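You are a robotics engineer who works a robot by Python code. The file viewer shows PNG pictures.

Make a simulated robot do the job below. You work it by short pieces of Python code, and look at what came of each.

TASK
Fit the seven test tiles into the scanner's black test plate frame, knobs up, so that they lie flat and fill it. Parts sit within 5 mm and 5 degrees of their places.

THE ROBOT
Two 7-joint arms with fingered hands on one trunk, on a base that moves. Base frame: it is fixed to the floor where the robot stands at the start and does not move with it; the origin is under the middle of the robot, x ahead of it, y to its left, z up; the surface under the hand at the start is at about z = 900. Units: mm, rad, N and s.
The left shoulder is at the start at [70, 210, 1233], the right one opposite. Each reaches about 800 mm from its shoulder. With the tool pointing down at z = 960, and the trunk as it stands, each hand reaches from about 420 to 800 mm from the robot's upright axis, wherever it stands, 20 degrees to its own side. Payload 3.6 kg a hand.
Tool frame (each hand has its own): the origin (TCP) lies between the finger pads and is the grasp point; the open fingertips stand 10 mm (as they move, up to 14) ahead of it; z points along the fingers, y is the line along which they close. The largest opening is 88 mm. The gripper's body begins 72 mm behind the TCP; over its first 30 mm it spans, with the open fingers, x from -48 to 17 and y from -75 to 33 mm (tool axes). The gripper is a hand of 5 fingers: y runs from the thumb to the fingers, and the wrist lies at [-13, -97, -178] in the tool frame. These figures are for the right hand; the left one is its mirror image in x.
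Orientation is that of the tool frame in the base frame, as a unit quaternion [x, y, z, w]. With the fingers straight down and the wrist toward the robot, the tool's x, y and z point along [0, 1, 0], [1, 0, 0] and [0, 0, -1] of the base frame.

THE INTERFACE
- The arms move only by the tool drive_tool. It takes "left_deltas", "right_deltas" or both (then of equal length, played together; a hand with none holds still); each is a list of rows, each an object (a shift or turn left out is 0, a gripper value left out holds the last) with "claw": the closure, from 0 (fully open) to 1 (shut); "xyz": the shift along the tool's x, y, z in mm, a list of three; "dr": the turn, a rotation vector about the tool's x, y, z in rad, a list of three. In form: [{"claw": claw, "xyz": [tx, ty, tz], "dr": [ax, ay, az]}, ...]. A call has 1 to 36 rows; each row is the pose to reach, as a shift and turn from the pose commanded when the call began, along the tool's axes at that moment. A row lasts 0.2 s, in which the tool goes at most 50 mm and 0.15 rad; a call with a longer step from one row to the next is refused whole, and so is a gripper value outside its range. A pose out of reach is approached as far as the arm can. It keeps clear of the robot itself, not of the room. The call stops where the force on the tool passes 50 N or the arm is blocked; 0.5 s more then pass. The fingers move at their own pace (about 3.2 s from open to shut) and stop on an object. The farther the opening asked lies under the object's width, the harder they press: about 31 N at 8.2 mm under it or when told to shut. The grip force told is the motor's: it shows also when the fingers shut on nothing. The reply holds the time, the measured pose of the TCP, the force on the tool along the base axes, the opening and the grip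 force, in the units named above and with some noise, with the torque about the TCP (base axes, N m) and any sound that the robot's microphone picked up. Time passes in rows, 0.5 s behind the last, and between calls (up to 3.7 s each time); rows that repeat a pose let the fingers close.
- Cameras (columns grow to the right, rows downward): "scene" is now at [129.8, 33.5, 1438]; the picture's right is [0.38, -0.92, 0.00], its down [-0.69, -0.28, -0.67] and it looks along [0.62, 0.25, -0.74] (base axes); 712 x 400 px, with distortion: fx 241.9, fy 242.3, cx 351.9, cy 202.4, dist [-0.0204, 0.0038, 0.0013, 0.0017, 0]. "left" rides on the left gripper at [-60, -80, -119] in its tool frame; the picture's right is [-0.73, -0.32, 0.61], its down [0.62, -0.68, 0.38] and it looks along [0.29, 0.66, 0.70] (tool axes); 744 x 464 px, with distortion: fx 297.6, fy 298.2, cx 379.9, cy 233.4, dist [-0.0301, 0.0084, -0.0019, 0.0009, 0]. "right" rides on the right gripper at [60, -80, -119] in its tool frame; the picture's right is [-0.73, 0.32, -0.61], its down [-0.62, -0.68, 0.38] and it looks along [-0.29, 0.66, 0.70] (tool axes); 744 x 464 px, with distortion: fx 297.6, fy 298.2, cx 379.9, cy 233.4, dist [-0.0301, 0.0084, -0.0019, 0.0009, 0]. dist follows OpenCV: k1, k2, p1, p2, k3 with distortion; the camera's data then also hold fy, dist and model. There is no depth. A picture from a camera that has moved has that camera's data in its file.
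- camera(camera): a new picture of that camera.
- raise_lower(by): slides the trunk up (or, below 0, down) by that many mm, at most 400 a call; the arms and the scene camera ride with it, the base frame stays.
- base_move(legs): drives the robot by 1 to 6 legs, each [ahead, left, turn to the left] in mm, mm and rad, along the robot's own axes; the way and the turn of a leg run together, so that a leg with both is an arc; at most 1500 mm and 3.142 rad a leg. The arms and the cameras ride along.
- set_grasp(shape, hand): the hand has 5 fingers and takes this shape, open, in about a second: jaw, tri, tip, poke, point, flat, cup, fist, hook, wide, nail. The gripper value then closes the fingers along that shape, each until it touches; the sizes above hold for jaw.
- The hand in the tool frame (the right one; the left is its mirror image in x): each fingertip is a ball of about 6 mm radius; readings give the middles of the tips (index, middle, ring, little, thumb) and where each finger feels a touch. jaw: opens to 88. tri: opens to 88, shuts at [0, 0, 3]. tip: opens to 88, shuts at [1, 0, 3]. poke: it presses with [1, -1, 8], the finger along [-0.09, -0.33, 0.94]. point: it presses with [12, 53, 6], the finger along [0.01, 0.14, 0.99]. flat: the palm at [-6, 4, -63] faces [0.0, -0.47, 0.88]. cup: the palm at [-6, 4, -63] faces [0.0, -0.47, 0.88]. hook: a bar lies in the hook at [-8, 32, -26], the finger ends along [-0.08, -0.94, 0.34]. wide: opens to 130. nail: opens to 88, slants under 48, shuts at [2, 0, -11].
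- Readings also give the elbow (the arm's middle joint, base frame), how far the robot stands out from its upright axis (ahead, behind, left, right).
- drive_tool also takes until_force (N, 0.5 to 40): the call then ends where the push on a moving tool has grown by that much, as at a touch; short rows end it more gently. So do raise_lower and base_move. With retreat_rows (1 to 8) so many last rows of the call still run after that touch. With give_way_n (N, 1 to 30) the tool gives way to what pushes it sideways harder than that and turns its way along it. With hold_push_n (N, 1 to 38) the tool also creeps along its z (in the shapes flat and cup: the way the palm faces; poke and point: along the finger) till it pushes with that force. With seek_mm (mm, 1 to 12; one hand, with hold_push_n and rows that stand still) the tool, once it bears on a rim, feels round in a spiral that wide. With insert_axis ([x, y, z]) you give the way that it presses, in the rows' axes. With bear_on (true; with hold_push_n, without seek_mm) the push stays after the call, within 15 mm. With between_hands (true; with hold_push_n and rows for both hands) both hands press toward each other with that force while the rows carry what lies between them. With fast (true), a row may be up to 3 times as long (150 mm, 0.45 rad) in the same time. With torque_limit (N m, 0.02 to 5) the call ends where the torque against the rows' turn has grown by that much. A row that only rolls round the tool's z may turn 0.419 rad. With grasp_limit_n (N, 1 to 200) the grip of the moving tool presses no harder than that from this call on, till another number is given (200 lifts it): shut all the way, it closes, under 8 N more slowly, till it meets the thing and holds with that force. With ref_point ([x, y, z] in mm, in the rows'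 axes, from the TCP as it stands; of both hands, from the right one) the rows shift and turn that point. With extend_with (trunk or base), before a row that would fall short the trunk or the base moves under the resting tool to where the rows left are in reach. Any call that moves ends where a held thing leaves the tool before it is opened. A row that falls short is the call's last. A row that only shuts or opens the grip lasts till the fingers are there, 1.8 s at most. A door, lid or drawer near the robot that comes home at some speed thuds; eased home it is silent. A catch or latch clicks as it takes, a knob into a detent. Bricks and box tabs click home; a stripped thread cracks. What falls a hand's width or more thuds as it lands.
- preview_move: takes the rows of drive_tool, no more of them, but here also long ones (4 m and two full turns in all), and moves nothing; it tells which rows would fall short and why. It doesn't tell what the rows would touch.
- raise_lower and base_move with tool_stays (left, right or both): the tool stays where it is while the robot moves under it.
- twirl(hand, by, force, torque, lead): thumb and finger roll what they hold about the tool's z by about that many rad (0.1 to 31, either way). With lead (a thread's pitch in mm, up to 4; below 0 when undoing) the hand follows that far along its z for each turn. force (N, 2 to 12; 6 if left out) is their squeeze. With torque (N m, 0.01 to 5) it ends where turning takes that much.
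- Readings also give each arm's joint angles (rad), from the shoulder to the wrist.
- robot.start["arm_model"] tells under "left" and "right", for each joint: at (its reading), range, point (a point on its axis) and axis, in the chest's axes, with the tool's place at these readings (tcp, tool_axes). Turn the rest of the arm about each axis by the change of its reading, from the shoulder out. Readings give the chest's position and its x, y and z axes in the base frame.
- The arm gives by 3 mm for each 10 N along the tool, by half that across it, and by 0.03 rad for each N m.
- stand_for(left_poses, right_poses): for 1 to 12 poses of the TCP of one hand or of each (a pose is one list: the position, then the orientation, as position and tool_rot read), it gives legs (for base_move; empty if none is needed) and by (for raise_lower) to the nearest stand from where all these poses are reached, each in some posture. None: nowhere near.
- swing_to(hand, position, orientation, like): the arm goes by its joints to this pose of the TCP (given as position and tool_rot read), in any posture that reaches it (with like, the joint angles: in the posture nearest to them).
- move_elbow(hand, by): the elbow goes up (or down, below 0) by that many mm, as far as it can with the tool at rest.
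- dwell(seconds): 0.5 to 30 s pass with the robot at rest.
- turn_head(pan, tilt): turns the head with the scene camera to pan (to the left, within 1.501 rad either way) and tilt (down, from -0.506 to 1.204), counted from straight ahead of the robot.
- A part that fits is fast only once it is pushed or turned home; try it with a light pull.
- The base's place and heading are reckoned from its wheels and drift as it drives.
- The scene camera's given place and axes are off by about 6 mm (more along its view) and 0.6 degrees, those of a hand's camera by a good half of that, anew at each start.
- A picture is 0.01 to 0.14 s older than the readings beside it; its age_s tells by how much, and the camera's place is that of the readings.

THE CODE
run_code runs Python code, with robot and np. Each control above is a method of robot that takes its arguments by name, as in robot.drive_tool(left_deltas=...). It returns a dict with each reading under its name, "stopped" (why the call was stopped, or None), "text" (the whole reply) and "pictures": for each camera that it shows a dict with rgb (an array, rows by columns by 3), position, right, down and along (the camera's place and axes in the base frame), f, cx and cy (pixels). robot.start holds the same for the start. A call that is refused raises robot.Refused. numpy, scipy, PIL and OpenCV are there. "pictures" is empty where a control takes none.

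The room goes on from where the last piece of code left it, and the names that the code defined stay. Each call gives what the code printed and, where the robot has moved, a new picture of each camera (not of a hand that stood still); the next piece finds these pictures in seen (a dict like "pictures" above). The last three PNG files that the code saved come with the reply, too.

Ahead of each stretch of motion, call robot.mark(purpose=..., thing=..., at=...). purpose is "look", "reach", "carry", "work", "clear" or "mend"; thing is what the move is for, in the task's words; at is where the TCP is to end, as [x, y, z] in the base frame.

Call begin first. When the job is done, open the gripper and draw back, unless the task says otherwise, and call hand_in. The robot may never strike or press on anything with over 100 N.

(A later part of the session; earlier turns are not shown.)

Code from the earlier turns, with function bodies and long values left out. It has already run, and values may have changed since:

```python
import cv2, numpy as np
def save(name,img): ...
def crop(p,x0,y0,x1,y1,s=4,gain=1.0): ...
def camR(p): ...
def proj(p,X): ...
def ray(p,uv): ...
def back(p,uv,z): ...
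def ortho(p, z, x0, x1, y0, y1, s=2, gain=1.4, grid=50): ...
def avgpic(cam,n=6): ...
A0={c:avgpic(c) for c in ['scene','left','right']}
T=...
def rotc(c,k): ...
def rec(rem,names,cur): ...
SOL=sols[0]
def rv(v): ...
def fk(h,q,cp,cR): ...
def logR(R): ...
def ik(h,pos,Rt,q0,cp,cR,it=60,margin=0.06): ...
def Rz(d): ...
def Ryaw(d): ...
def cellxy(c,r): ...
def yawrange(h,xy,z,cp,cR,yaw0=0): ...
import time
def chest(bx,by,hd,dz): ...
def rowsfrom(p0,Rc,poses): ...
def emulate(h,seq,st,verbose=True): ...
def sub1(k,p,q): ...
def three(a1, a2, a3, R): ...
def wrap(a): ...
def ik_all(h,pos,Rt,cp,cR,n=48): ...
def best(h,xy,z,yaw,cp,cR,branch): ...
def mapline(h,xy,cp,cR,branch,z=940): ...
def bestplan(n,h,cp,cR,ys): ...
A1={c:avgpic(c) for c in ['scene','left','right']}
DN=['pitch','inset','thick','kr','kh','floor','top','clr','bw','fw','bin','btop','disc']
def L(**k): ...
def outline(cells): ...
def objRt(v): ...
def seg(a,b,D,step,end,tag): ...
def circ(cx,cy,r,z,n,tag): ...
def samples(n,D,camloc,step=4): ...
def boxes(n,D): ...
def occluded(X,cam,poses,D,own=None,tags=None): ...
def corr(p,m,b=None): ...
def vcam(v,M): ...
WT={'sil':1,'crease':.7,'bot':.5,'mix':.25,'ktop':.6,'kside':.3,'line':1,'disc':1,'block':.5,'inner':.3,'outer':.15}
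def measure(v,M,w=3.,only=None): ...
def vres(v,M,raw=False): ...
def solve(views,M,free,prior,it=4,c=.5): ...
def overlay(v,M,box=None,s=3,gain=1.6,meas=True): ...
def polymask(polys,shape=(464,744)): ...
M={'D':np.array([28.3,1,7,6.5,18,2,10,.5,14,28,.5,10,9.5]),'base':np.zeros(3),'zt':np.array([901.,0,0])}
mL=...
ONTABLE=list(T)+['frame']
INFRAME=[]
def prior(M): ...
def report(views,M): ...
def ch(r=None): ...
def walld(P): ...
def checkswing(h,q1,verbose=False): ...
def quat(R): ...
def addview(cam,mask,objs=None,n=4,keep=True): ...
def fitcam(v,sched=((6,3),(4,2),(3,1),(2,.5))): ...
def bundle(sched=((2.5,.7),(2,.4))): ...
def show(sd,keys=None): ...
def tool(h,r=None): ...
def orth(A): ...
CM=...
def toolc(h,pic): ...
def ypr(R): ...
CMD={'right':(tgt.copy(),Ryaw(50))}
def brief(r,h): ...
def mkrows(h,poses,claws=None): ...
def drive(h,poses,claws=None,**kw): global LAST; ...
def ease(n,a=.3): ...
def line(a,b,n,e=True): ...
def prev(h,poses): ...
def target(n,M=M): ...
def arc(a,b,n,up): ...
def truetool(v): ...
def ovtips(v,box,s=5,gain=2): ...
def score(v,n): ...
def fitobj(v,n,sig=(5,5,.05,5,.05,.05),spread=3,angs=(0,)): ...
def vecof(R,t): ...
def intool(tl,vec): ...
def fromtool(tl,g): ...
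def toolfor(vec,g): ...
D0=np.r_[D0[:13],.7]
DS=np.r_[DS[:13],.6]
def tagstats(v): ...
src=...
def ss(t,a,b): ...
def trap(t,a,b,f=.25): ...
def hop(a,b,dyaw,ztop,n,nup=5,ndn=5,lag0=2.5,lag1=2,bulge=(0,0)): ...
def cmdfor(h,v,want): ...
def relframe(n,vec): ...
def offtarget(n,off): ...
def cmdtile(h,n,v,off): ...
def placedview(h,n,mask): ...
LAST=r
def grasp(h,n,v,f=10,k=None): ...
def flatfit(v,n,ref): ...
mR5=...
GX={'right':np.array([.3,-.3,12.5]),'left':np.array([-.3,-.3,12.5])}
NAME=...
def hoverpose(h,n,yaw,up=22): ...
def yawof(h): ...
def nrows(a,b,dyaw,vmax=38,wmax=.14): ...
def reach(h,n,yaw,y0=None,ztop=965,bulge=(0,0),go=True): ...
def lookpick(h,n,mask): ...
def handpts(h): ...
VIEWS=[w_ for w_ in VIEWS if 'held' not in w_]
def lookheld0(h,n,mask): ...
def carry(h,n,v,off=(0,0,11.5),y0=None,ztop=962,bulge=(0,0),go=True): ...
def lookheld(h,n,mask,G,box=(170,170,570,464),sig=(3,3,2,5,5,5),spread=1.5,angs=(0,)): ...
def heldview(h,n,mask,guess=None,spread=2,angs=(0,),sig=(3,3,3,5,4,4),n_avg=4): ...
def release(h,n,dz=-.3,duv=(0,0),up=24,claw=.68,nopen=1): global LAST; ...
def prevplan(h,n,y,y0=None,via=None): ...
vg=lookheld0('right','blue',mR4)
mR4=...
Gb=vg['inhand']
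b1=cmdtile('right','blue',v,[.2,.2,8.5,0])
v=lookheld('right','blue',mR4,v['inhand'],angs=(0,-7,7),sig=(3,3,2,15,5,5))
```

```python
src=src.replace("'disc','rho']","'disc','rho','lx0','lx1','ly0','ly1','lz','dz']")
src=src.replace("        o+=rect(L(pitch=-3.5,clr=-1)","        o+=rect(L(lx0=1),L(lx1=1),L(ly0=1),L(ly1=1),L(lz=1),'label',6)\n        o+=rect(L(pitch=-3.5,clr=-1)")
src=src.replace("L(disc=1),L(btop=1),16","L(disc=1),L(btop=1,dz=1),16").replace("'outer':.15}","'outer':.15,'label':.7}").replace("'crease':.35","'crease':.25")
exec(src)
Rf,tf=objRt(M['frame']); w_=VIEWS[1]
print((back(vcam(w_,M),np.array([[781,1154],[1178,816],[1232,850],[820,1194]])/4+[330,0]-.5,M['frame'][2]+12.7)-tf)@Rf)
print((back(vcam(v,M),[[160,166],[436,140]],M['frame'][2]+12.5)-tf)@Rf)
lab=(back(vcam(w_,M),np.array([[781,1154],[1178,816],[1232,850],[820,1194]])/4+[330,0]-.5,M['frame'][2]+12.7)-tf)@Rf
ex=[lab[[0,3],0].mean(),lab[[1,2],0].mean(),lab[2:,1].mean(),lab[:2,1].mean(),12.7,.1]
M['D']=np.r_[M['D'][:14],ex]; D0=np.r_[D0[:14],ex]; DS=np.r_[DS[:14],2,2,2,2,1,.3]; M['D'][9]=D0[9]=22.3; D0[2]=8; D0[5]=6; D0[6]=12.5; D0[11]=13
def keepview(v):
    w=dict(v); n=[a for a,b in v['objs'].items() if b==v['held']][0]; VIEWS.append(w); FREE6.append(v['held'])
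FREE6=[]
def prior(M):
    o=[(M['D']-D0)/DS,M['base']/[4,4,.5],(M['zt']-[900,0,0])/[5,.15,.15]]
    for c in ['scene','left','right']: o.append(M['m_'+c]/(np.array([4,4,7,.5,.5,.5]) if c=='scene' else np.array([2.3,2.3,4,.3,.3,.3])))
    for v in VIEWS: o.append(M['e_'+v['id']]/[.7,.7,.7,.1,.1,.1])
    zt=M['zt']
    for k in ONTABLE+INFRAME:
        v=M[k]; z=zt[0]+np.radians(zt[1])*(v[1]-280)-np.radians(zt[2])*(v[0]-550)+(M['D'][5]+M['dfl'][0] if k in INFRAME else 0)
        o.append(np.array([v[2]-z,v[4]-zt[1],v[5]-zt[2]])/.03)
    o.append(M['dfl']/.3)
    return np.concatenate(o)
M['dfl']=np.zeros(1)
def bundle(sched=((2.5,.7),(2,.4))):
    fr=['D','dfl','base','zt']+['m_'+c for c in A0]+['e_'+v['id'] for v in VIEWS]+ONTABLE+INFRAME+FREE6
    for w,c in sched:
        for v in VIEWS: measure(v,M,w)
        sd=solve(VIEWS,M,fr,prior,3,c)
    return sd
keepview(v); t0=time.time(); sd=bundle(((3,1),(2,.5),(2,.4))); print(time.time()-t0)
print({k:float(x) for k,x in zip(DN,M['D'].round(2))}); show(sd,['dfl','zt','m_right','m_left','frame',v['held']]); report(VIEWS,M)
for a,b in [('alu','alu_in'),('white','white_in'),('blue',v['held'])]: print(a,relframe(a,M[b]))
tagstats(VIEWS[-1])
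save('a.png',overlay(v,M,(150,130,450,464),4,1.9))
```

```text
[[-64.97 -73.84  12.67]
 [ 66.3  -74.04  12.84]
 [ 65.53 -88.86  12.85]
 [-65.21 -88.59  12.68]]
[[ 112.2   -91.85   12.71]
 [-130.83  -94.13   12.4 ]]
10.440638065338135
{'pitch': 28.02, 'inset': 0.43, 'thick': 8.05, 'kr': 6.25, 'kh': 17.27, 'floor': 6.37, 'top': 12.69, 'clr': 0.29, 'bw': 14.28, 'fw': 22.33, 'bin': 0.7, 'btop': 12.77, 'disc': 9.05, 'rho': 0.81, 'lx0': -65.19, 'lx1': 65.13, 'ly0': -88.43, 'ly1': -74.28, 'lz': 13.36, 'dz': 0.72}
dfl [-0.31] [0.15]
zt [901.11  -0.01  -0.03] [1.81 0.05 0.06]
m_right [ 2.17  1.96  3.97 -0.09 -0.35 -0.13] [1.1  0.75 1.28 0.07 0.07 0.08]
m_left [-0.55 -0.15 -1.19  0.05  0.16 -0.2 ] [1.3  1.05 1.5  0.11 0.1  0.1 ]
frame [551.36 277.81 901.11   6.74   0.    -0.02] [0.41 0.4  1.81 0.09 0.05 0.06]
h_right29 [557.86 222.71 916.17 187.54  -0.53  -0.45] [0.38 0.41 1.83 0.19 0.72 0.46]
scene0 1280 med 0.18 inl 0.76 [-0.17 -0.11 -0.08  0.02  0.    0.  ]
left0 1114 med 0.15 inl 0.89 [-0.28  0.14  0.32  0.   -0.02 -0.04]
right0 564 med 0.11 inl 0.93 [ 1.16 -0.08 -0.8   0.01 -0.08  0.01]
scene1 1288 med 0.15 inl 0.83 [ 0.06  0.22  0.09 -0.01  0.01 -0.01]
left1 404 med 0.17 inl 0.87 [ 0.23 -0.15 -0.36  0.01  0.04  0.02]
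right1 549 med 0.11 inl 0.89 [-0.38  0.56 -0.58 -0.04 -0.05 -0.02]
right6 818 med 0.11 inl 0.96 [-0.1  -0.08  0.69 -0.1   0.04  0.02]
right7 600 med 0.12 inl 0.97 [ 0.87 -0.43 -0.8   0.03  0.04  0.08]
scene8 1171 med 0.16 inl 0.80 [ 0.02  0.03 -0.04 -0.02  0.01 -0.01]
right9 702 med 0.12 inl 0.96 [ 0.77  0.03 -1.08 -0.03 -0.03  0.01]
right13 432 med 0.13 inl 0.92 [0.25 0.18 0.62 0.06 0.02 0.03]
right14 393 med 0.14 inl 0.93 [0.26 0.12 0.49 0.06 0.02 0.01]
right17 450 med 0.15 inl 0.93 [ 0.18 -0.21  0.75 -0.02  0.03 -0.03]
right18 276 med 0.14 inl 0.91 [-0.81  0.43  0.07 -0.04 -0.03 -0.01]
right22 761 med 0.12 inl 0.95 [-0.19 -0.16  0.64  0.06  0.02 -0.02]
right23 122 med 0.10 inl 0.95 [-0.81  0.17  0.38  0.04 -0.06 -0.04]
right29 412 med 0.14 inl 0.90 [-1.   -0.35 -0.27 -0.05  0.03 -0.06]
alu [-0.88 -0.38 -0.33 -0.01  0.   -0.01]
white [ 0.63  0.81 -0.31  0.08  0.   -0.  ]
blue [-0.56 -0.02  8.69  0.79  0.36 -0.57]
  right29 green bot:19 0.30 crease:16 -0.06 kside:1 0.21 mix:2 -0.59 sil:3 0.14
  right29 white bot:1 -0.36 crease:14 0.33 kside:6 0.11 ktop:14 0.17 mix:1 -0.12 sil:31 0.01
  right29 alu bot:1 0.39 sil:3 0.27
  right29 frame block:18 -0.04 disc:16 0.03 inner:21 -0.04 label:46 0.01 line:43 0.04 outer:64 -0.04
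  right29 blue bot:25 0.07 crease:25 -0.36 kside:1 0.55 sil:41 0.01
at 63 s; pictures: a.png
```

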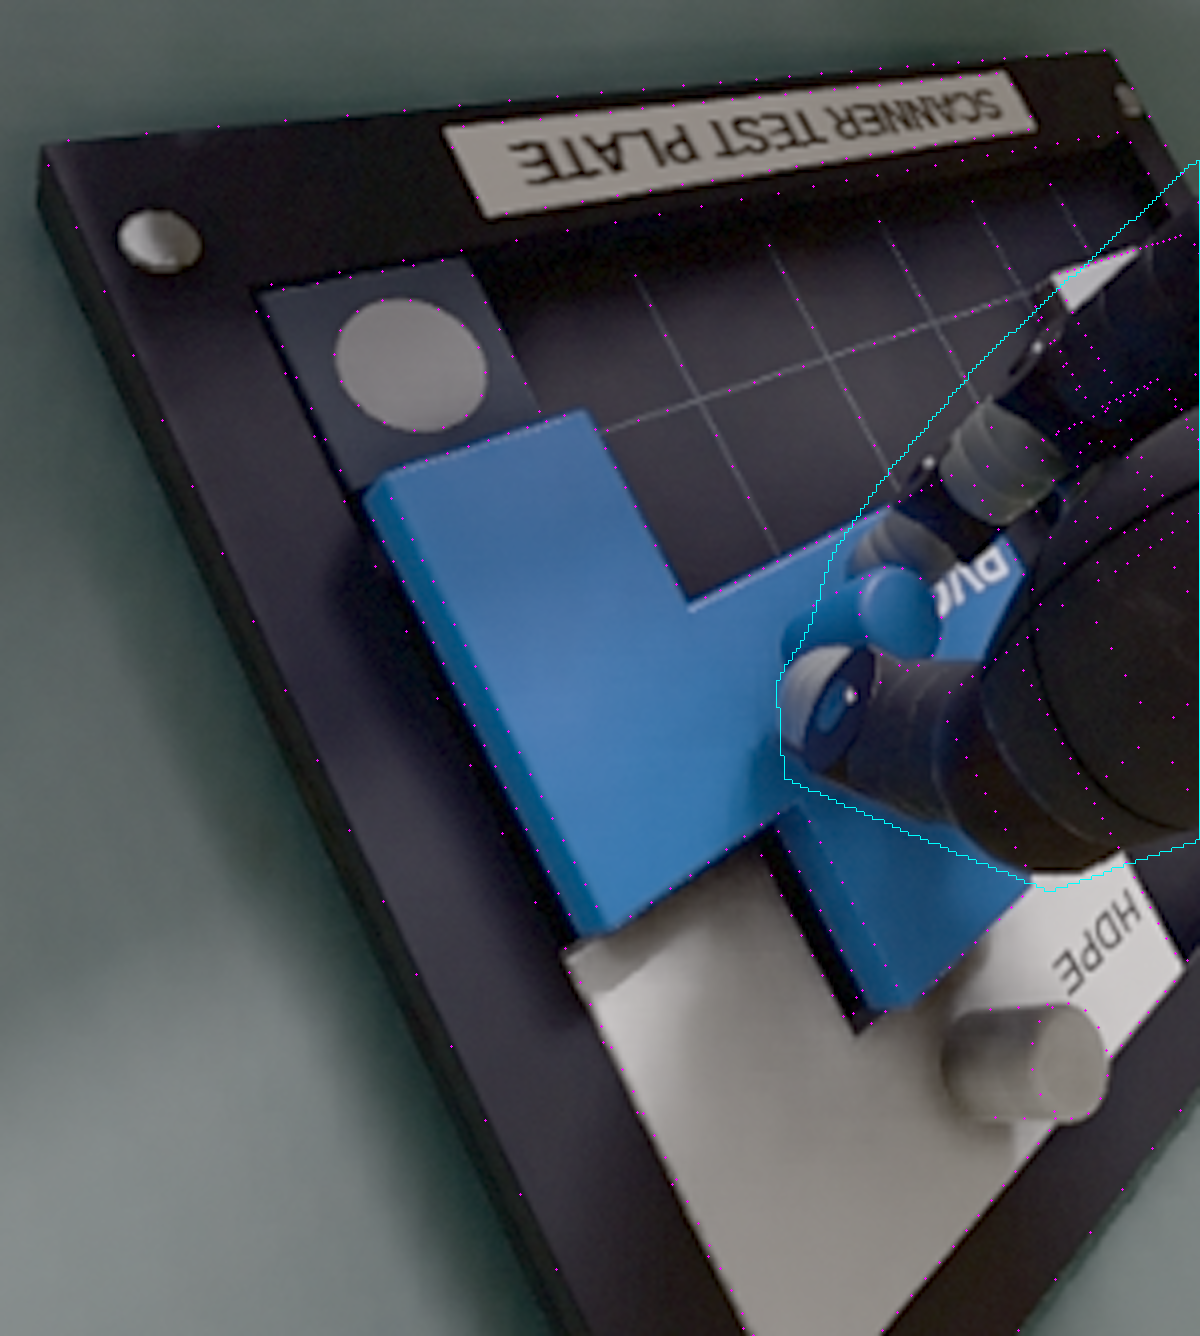

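```python
def target(n,M=M):
    f=M['frame']; R,t=objRt(f); c,r=SOL[n][1]; p=M['D'][0]
    return np.r_[R@np.array([(c-3)*p,(r-2)*p,M['D'][5]+M['dfl'][0]])+t,f[3]+90*SOL[n][0],f[4],f[5]]
v['inhand']=intool(truetool(v),M[v['held']])
b1=cmdtile('right','blue',v,[-.05,.15,8.6,-.15]); b2=(b1[0]-[0,0,8.6],b1[1])
r=drive('right',[b1]+line(b1,b2,6),until_force=2.5)
v=lookheld('right','blue',mR4,v['inhand'],angs=(0,),sig=(3,3,3,10,8,8))
```

```text
t=65.0 stopped=stopped in row 7 (right hand): the force on the tool changed by as much as was asked; the commanded pose now lies on the row's line, as far along as the tool got pos=[560.8, 223.1, 930.1] F=[0.7, -0.2, 0.1] Tq=[0.0, 0.01, -0.02] w=8.6 gf=5.1
  q=[1.471, 0.613, -1.822, 1.641, 2.157, -1.031, -1.349] tips=[[0.6, 9.1, 3.2], [-6.8, -1.8, -48.2], [-21.2, -4.2, -53.6], [-30.8, -4.7, -59.4], [-0.1, -11.5, 1.9]]
  right_touch: [[1.1, 6.2, 4.3], None, None, None, [-0.2, -6.8, 2.6]]
  right joints allow a turn about the tool's z of: [0.698, -1.745]
  stopped in row 7 (right hand): the force on the tool changed by as much as was asked; the commanded pose now lies on the row's line, as far along as the tool got
right30 315 med 0.14 inl 0.87 [-0.22 -0.93  1.19 -0.04 -0.    0.03]
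h_right30 scores [48, 48, 48, 48, 48, 48, 47, 47, 47] moved [ 0.08 -0.9   0.52  0.37 -3.52  0.41] sd [0.08 0.19 0.26 0.17 0.67 0.42]
knob base in tool [ 1.49 -2.19 11.31] axis [-1.5   4.25] relyaw 60.45
tool [559.2  224.04 929.77] [126.98   0.68   1.63] cmd [559.89 223.59 926.19] [126.76   0.85   1.5 ] err(frame) [-0.52 -0.64  3.59]
rel [ 1.25  0.88  3.29  0.68 -0.71 -3.57]
at 65 s; pictures: scene, right, a.png
```

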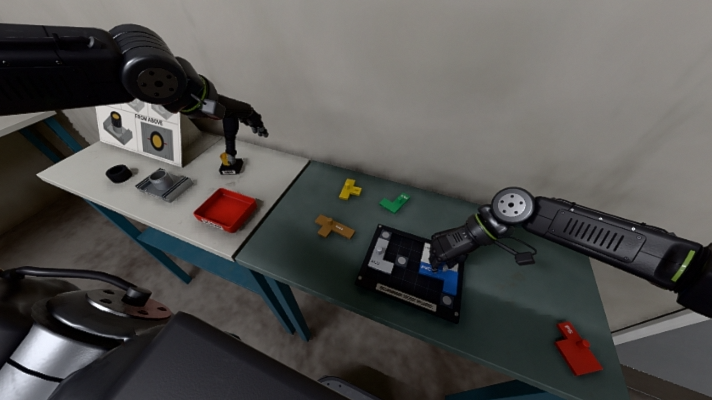

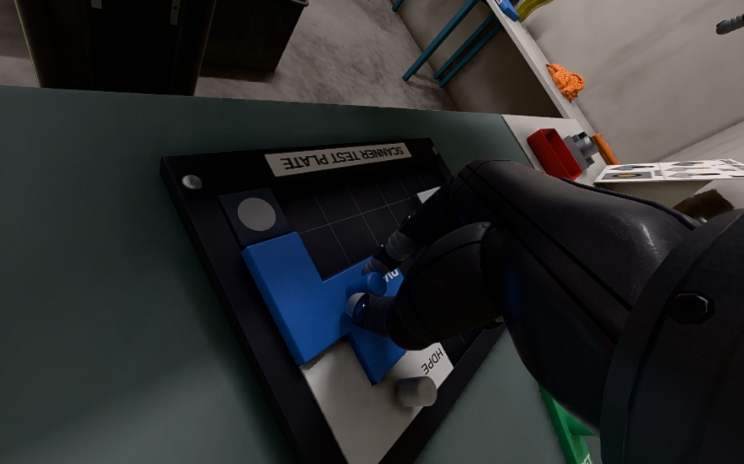

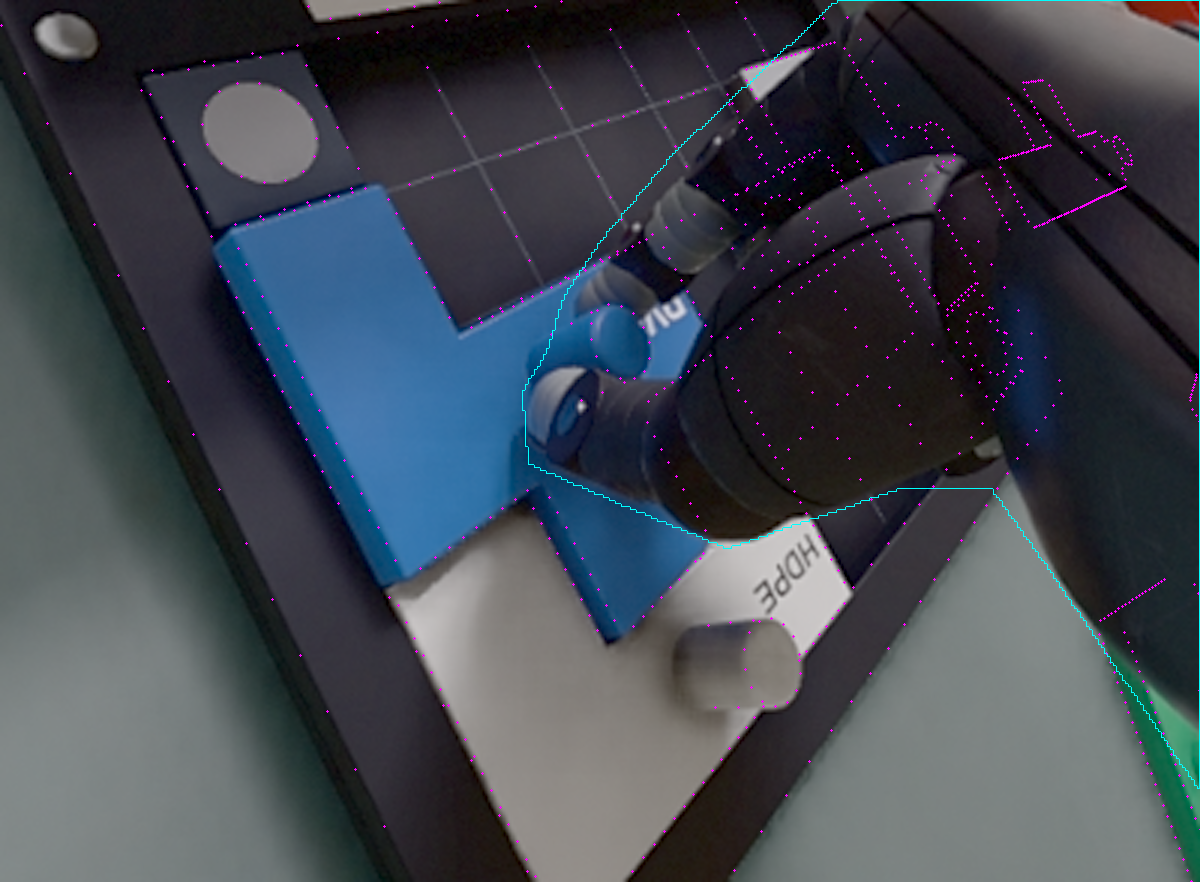

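```python
CMD['right']=(np.r_[CMD['right'][0][:2],929.3],CMD['right'][1])
def nudge(a,du,dv,dz,dyaw=0):
    return (a[0]+objRt(M['frame'])[0]@np.array([du,dv,dz]),Rz(dyaw)@a[1])
a=CMD['right']; b1=nudge(a,-1.5,-.3,0,-.8); b2=nudge(b1,.2,0,-3.3)
r=drive('right',line(a,b1,2,False)+line(b1,b2,3,False),until_force=3)
v=lookheld('right','blue',mR4,v['inhand'],angs=(0,),sig=(3,3,3,10,8,8))
```

```text
t=66.3 stopped=None pos=[559.2, 224.7, 927.3] F=[0.0, -0.2, -0.5] Tq=[0.02, 0.0, -0.03] w=8.5 gf=5.4
  q=[1.466, 0.614, -1.824, 1.648, 2.147, -1.014, -1.335] tips=[[0.6, 9.1, 3.2], [-6.8, -1.8, -48.2], [-21.2, -4.2, -53.6], [-30.8, -4.7, -59.4], [-0.1, -11.5, 1.9]]
  right_touch: [[1.6, 5.8, 4.4], None, None, None, [0.6, -7.1, 1.2]]
  right joints allow a turn about the tool's z of: [0.698, -1.92]
right31 308 med 0.18 inl 0.80 [-0.78 -1.1   0.7   0.    0.05  0.17]
h_right31 scores [41, 41, 41, 41, 34, 33, 33, 33, 27] moved [ 0.55  0.39  0.91  1.12  2.65 -1.32] sd [0.09 0.2  0.3  0.18 0.75 0.52]
knob base in tool [ 1.19 -2.36 10.37] axis [1.13 2.89] relyaw 61.56
tool [558.88 224.65 927.37] [126.04   0.78   1.57] cmd [559.44 224.85 926.  ] [125.96   0.87   1.49] err(frame) [ 0.13 -0.59  1.37]
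rel [ 0.24  1.2   1.79  0.85  0.9  -1.02]
at 66 s; pictures: scene, a.png
```

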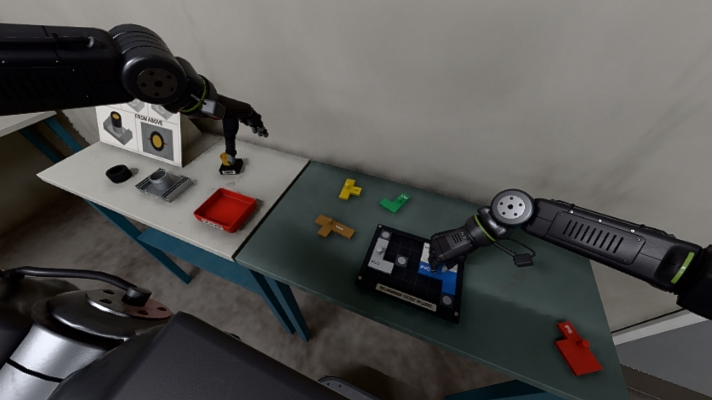

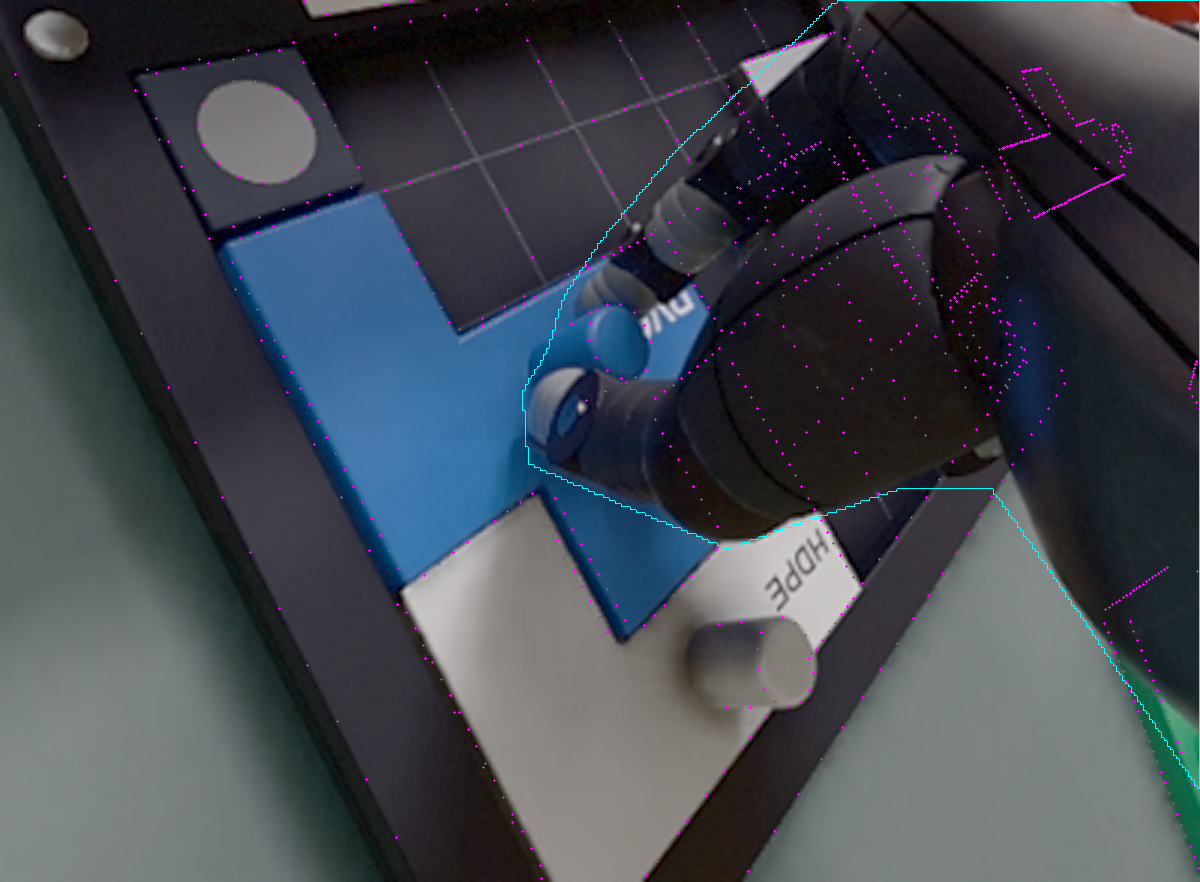

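```python
M['blue_in']=M[v['held']].copy()
r=release('right','blue',dz=-1.6,duv=(.5,0))
v,sd=placedview('right','blue',mR5); show(sd,['D','frame','red'])
save('a.png',overlay(v,M,(150,150,550,464),3,1.9))
```

```text
t=69.2 stopped=None pos=[560.1, 223.4, 949.5] F=[-0.4, 0.4, 0.4] Tq=[-0.01, 0.0, -0.04] w=29.4 gf=0.0
  q=[1.513, 0.632, -1.81, 1.698, 2.126, -1.028, -1.276] tips=[[-0.5, 20.6, 2.5], [-8.1, -2.6, -39.9], [-21.1, -5.5, -46.6], [-31.5, -6.8, -51.4], [0.4, -20.7, 2.0]]
  right joints allow a turn about the tool's z of: [0.698, -1.92]
blue_in scores [50, 50, 50, 50, 50, 50, 50, 50, 50] moved [-0.32  0.84  0.01  0.11 -0.    0.  ] sd [0.06 0.1  0.05 0.13 0.05 0.05]
right32 448 med 0.16 inl 0.83 [-0.1  -0.29  1.11 -0.02  0.07  0.06]
white [ 0.63  0.74  0.01  0.04  0.   -0.01]
blue [-0.63  1.    0.02  0.99  0.   -0.02]
alu [-0.81 -0.41 -0.03 -0.01  0.   -0.02]
D [ 28.02   0.4    8.19   6.23  17.21   6.44  12.75   0.31  14.27  22.32   0.71  12.86   9.05   0.97 -65.19  65.15 -88.43 -74.27  13.46   0.7 ] [0.04 0.03 0.21 0.04 0.13 0.15 0.23 0.12 0.16 0.31 0.04 0.17 0.02 0.22 0.16 0.2  0.14 0.12 0.2  0.08]
frame [551.64 277.71 901.02   6.73  -0.    -0.03] [0.37 0.36 1.81 0.09 0.05 0.05]
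red [544.23 -62.86 901.12  38.14  -0.02  -0.04] [0.51 0.5  1.83 0.24 0.06 0.06]
at 69 s; pictures: scene, right, a.png
```

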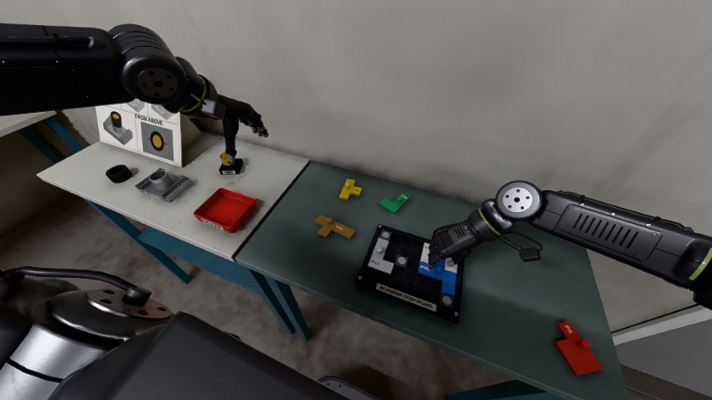

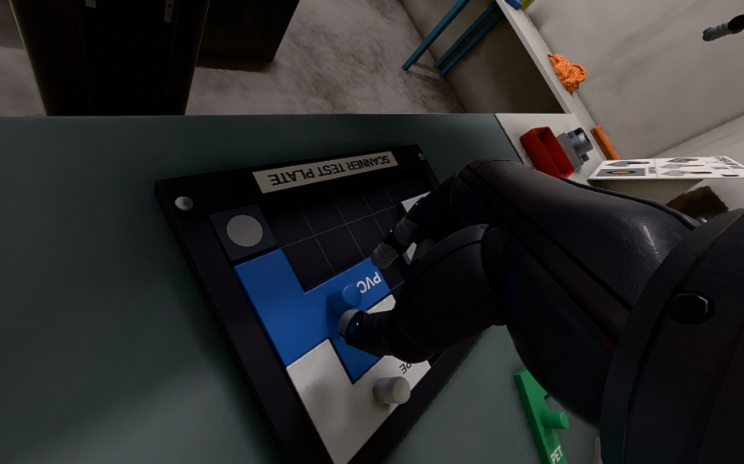

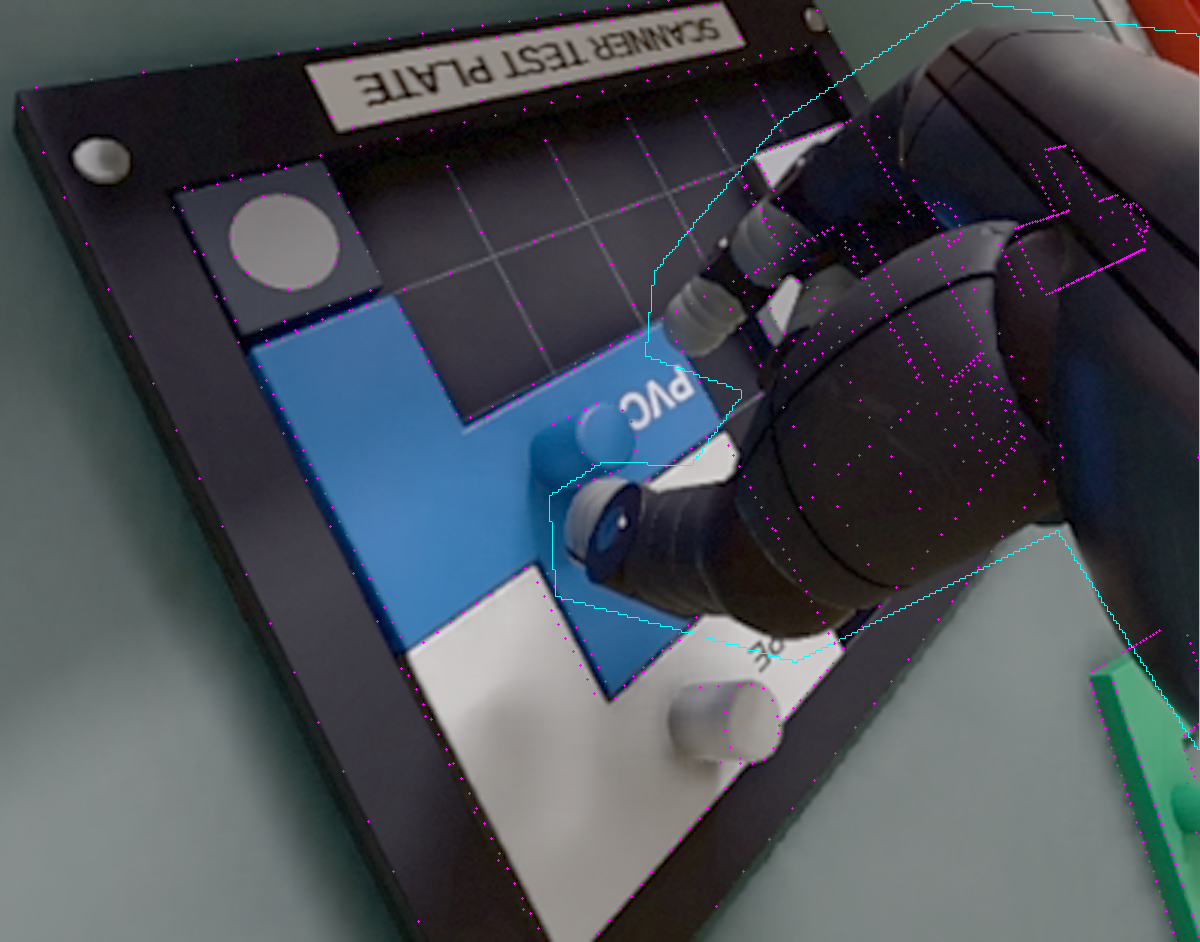

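```python
def mirror(m):
    out=np.zeros_like(m); xs=np.clip(np.round(2*379.9-np.arange(744)).astype(int),0,743); return np.ascontiguousarray(m[:,xs])
mL4=mirror(mR4); mL5=mirror(mR5)
def infosd(h,n,yaw,mask):
    Rt=Ryaw(yaw); pt=M[n][:3]+[0,0,8]-Rt@GX[h]; p=dict(A1[h]); p['position']=pt+Rt@CM[h][0]; p['right'],p['down'],p['along']=CM[h][1]@Rt.T; p=corr(p,M['m_'+h])
    x=M[n].copy(); R,t=objRt(x); A,tg,tag=samples(n,M['D'],(p['position']-t)@R); X=(A@M['D'])@R.T+t; uv=proj(p,X); tt=proj(p,X+tg@R.T*.5)-uv
    ii=np.clip(uv.round().astype(int),0,[743,463]); ok=(mask[ii[:,1],ii[:,0]]==0)&(uv[:,1]<458)&~occluded(X,p['position'],{n:x},M['D'],n,tag)
    nr=np.c_[tt[:,1],-tt[:,0]]/np.linalg.norm(tt,axis=1)[:,None]; J=[]
    for i in range(6):
        y=x.copy(); y[i]+=.01; R,t=objRt(y); J.append((((proj(p,(A@M['D'])@R.T+t)-uv)*nr).sum(1)/.01*np.array([WT[g] for g in tag])/.5)[ok])
    J=np.array(J); com=Rt.T@objRt(x)[0]@np.r_[np.mean(T[n],0)*28,0]
    return int(ok.sum()),np.sqrt(np.diag(np.linalg.inv(J@J.T+1e-3*np.eye(6)))),round(com[0],1)
for h,n,ys in [('left','tan',range(20,81,15)),('left','green',range(-5,71,15)),('left','yellow',range(35,81,15)),('right','red',range(-30,61,15)),('right','green',range(-60,-20,15))]:
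    for y in ys: print(h,n,y,infosd(h,n,y,mL4 if h=='left' else mR4))
for y in [-10,5,20,35]: prevplan('right','red',y)
cp,cR=ch()
for y in [35,50]:
    for mg,q,e in ik_all('left',np.r_[M['tan'][:2],985],Ryaw(y),cp,cR,36):
        if q[5]<0 and mg>.05: print(y,round(mg,2),q,e.round(0),checkswing('left',q))
```

```text
left tan 20 (93, array([0.21, 0.29, 0.41, 0.32, 0.7 , 0.69]), np.float64(-8.4))
left tan 35 (84, array([0.08, 0.23, 0.31, 0.24, 0.74, 0.72]), np.float64(-5.7))
left tan 50 (83, array([0.1 , 0.17, 0.56, 0.09, 0.74, 1.07]), np.float64(-2.6))
left tan 65 (84, array([0.21, 0.26, 0.75, 0.2 , 0.87, 0.98]), np.float64(0.6))
left tan 80 (117, array([0.17, 0.2 , 0.39, 0.21, 0.5 , 0.5 ]), np.float64(3.8))
left green -5 (98, array([0.25, 0.26, 0.49, 0.28, 0.51, 0.7 ]), np.float64(7.9))
left green 10 (82, array([0.3 , 0.37, 0.54, 0.49, 0.5 , 0.98]), np.float64(9.2))
left green 25 (83, array([0.08, 0.21, 0.26, 0.23, 0.41, 0.48]), np.float64(9.8))
left green 40 (76, array([0.11, 0.21, 0.22, 0.39, 0.81, 0.59]), np.float64(9.8))
left green 55 (70, array([0.11, 0.37, 0.39, 0.58, 1.12, 0.78]), np.float64(9.1))
left green 70 (65, array([0.31, 0.68, 0.79, 1.04, 1.82, 1.47]), np.float64(7.8))
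left yellow 35 (94, array([0.19, 0.3 , 0.38, 0.26, 0.62, 0.31]), np.float64(-6.4))
left yellow 50 (88, array([0.06, 0.17, 0.2 , 0.18, 0.44, 0.3 ]), np.float64(-5.5))
left yellow 65 (88, array([0.07, 0.17, 0.2 , 0.13, 0.44, 0.28]), np.float64(-4.2))
left yellow 80 (86, array([0.1 , 0.19, 0.21, 0.21, 0.54, 0.31]), np.float64(-2.6))
right red -30 (90, array([0.1 , 0.15, 0.16, 0.27, 0.55, 0.41]), np.float64(-1.0))
right red -15 (92, array([0.09, 0.11, 0.15, 0.13, 0.42, 0.24]), np.float64(2.2))
right red 0 (92, array([0.1 , 0.1 , 0.16, 0.12, 0.31, 0.26]), np.float64(5.4))
right red 15 (90, array([0.27, 0.1 , 0.3 , 0.18, 0.44, 0.34]), np.float64(8.1))
right red 30 (103, array([0.17, 0.1 , 0.22, 0.19, 0.39, 0.39]), np.float64(10.3))
right red 45 (84, array([0.29, 0.12, 0.47, 0.3 , 0.74, 0.54]), np.float64(11.8))
right red 60 (72, array([0.15, 0.14, 0.33, 0.21, 0.54, 0.83]), np.float64(12.5))
right green -60 (93, array([0.08, 0.18, 0.22, 0.22, 0.55, 0.33]), np.float64(-0.3))
right green -45 (92, array([0.06, 0.16, 0.21, 0.12, 0.43, 0.23]), np.float64(2.2))
right green -30 (90, array([0.18, 0.3 , 0.37, 0.18, 0.69, 0.25]), np.float64(4.7))
red -10 49: every row is in reach
red 5 64: every row is in reach
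red 20 79: every row is in reach
red 35 94: every row is in reach
35 0.09 [ 1.96  0.9  -2.28  2.24  0.87 -1.33  2.01] [ 347.  697. 1292.] (177, 957, 53, 304)
35 0.09 [ 2.12  0.79 -2.48  2.24  0.91 -1.2   2.11] [ 357.  677. 1330.] (177, 952, 46, 345)
35 0.13 [-1.02  2.35  0.66  2.24  0.91 -1.2   2.11] [ 357.  677. 1330.] (175, 976, 25, 231)
35 0.08 [-0.9   2.48  0.5   2.24  0.93 -1.08  2.22] [ 366.  650. 1365.] (174, 976, 27, 234)
50 0.07 [ 2.08  0.71 -2.42  2.19  1.05 -1.34  2.31] [ 376.  659. 1329.] (181, 945, 53, 360)
50 0.07 [-1.06  2.43  0.72  2.19  1.05 -1.34  2.31] [ 376.  659. 1329.] (178, 976, 23, 232)
at 69 s; pictures: scene
```

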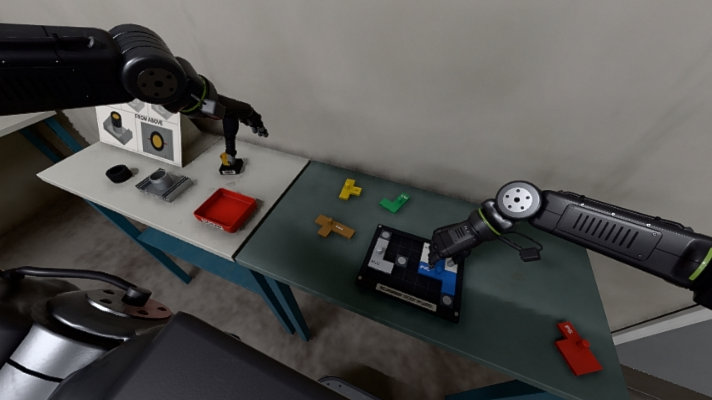

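```python
r=reach('right','red',-3,ztop=965)
vred=lookpick('right','red',mR5)
cp,cR=ch(); tgtL=np.r_[M['tan'][:2],990]
for y in [25,30]:
    for mg,q,e in ik_all('left',tgtL,Ryaw(y),cp,cR,72):
        if q[5]<0 and mg>.05 and q[0]>0: print(y,round(mg,2),q,e.round(0),checkswing('left',q))
```

```text
every row is in reach
wall 177.85617306375104
t=74.7 stopped=None pos=[545.1, -62.8, 944.3] F=[0.6, 0.7, -0.1] Tq=[-0.02, 0.02, 0.0] w=29.4 gf=0.1
  q=[1.667, 1.634, -2.103, 2.388, 0.602, -0.976, 1.241] tips=[[-0.5, 20.6, 2.5], [-8.1, -2.6, -39.9], [-21.1, -5.5, -46.6], [-31.5, -6.8, -51.4], [0.4, -20.7, 2.0]]
  right joints allow a turn about the tool's z of: [0.524, -2.793]
right33 114 med 0.09 inl 0.96 [ 0.2   1.5   0.62  0.1   0.13 -0.28]
score 67.5796036274522
knob base in tool [ 2.21 -0.31 35.33] [-2.84 -0.13 -0.23]
25 0.21 [ 2.02  0.96 -2.33  2.26  0.83 -1.2   1.84] [ 329.  706. 1296.] (176, 966, 53, 294)
25 0.13 [ 2.1   0.9  -2.44  2.26  0.84 -1.14  1.9 ] [ 334.  697. 1316.] (176, 964, 48, 313)
25 0.09 [ 1.78  1.05 -2.05  2.26  0.8  -1.32  1.72] [ 319.  719. 1255.] (176, 970, 61, 275)
25 0.15 [ 1.91  1.01 -2.2   2.26  0.81 -1.26  1.78] [ 324.  714. 1276.] (176, 968, 57, 281)
30 0.15 [ 2.    0.93 -2.3   2.25  0.85 -1.26  1.92] [ 337.  701. 1296.] (177, 964, 53, 299)
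30 0.15 [ 2.09  0.88 -2.41  2.25  0.87 -1.2   1.98] [ 342.  692. 1316.] (177, 962, 48, 317)
30 0.06 [ 2.16  0.82 -2.51  2.25  0.88 -1.14  2.03] [ 346.  681. 1335.] (177, 959, 45, 341)
30 0.09 [ 1.89  0.98 -2.18  2.25  0.83 -1.32  1.86] [ 332.  709. 1276.] (177, 965, 57, 286)
at 75 s; pictures: scene, right, a.png
```

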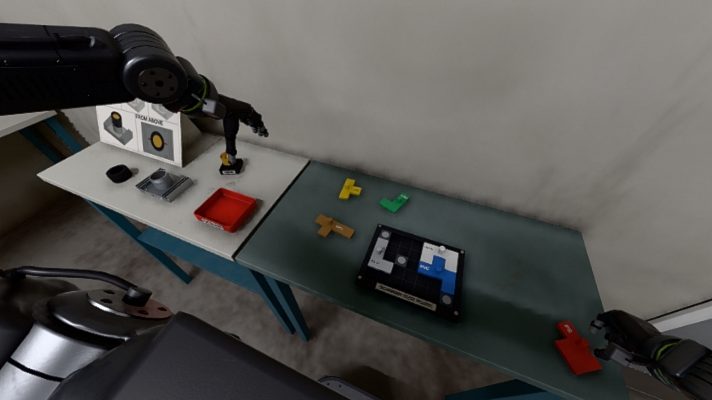

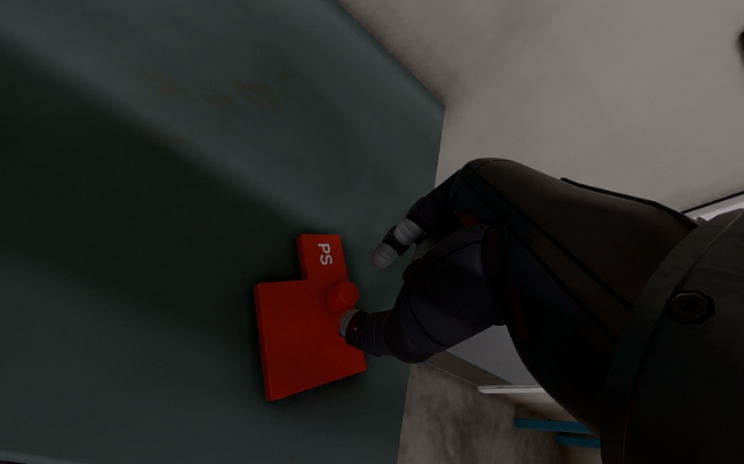

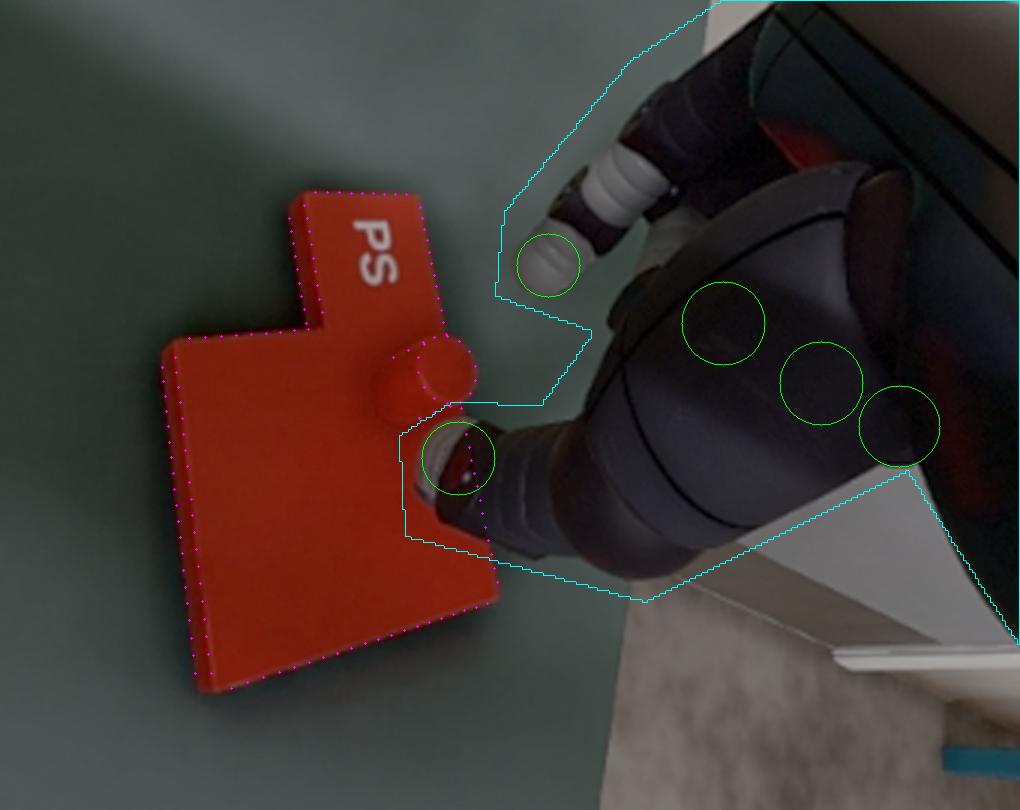

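```python
c=[x for x in ik_all('left',tgtL,Ryaw(27),cp,cR,144) if x[1][5]<0 and x[1][0]>0]
mg,q,e=max(c,key=lambda x:x[0]); print(mg,q,checkswing('left',q))
robot.mark(purpose='reach',thing=NAME['tan'],at=[*M['tan'][:2].round(1).tolist(),922])
r=robot.set_grasp(shape='tip',hand='left')
r=robot.swing_to(hand='left',position=tgtL.tolist(),orientation=quat(Ryaw(27)),like=q.tolist()); LAST=r
CMD['left']=(tgtL.copy(),Ryaw(27)); brief(r,'left'); print(r['right_position'])
v=addview('left',mL); fitcam(v); report([v],M)
save('a.png',ovtips(v,(300,0,744,464),3,1.6))
```

```text
0.19143184606358243 [ 2.05  0.92 -2.37  2.26  0.84 -1.2   1.9 ] (176, 964, 51, 305)
t=79.3 stopped=None pos=[563.9, 513.7, 988.9] F=[0.5, 0.0, 0.2] Tq=[0.0, -0.02, -0.01] w=88.0 gf=0.1
  q=[2.059, 0.922, -2.37, 2.271, 0.843, -1.206, 1.902] tips=[[0.0, 49.4, 1.6], [6.4, -2.8, -39.3], [21.3, -7.0, -45.9], [31.2, -6.9, -52.5], [-0.4, -50.2, 1.2]]
[545.0, -63.1, 944.0]
left34 418 med 0.24 inl 0.88 [-0.49 -0.79  0.92 -0.04 -0.05  0.03]
at 79 s; pictures: scene, left, a.png
```

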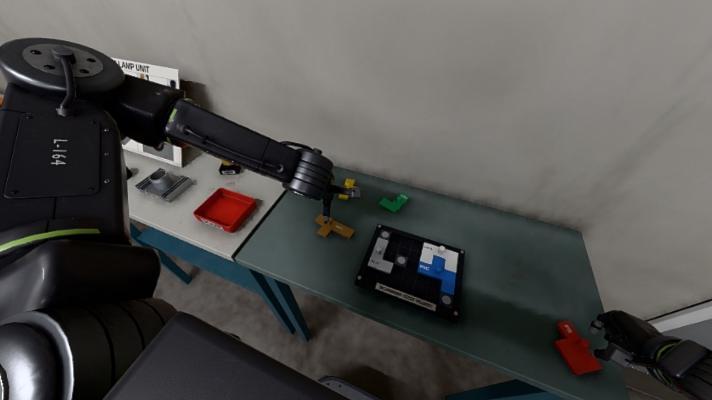

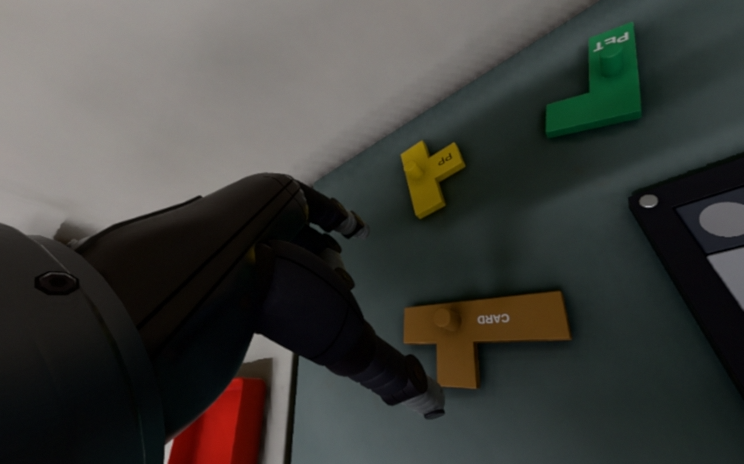

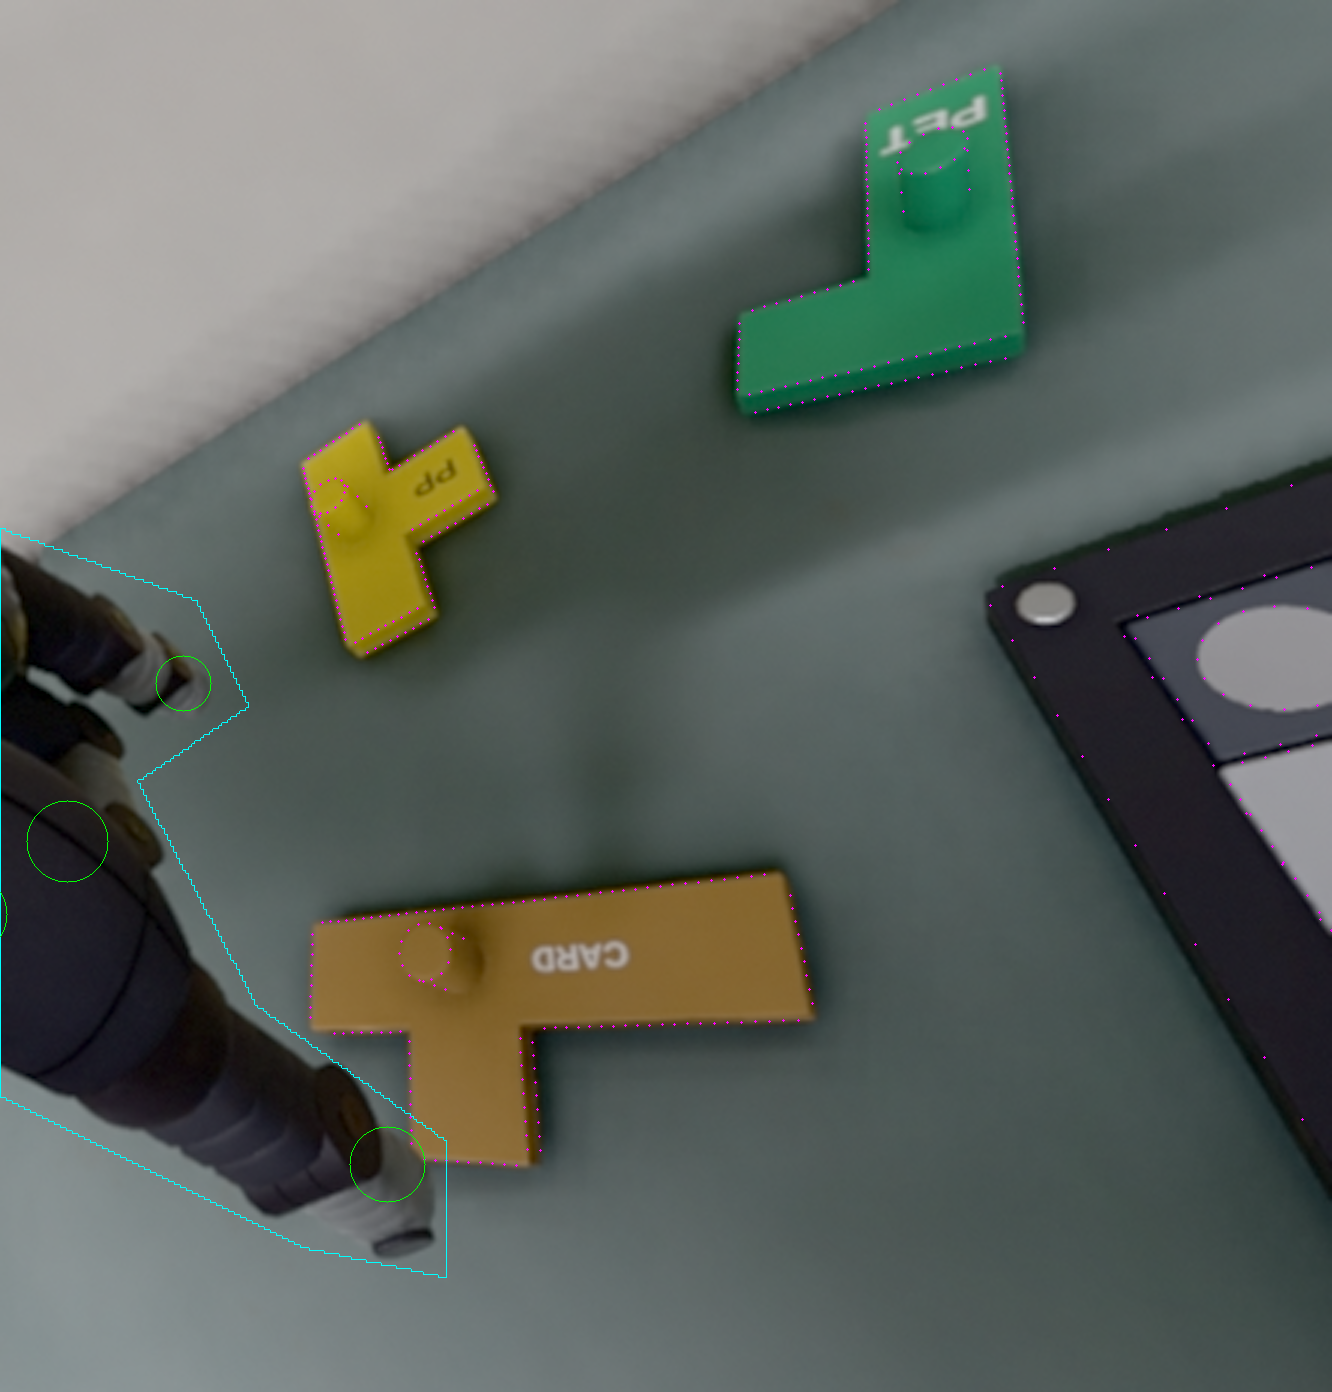

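```python
sd=bundle(); show(sd,['m_left','m_right','tan','green','yellow']); report([v],M)
for y in [20,27,35,45,55]: prevplan('left','tan',y)
for y in [15,25,35]: prevplan('left','green',y)
for y in [45,55,65]: prevplan('left','yellow',y)
```

```text
m_left [-0.4  -1.23 -0.2   0.07  0.17 -0.16] [1.19 0.9  1.37 0.09 0.08 0.09]
m_right [ 2.42  2.07  4.41 -0.14 -0.31 -0.1 ] [1.08 0.72 1.25 0.06 0.06 0.06]
tan [563.97 513.76 901.08  -1.36  -0.02  -0.04] [0.57 0.56 1.78 0.11 0.05 0.06]
green [726.16 379.07 901.24 -13.08  -0.01  -0.04] [0.49 0.47 1.79 0.11 0.05 0.06]
yellow [703.58 538.45 901.17  12.08  -0.02  -0.04] [0.64 0.61 1.8  0.15 0.05 0.06]
left34 417 med 0.21 inl 0.88 [-0.24 -0.23  0.32 -0.01 -0.05  0.01]
tan 20 -152: every row is in reach
tan 27 -145: every row is in reach
tan 35 -137: every row is in reach
tan 45 -127: every row is in reach
tan 55 -117: every row is in reach
green 15 -145: every row is in reach
green 25 -135: every row is in reach
green 35 -125: every row is in reach
yellow 45 -140: every row is in reach
yellow 55 -130: every row is in reach
yellow 65 -120: every row is in reach
at 79 s; pictures: scene
```

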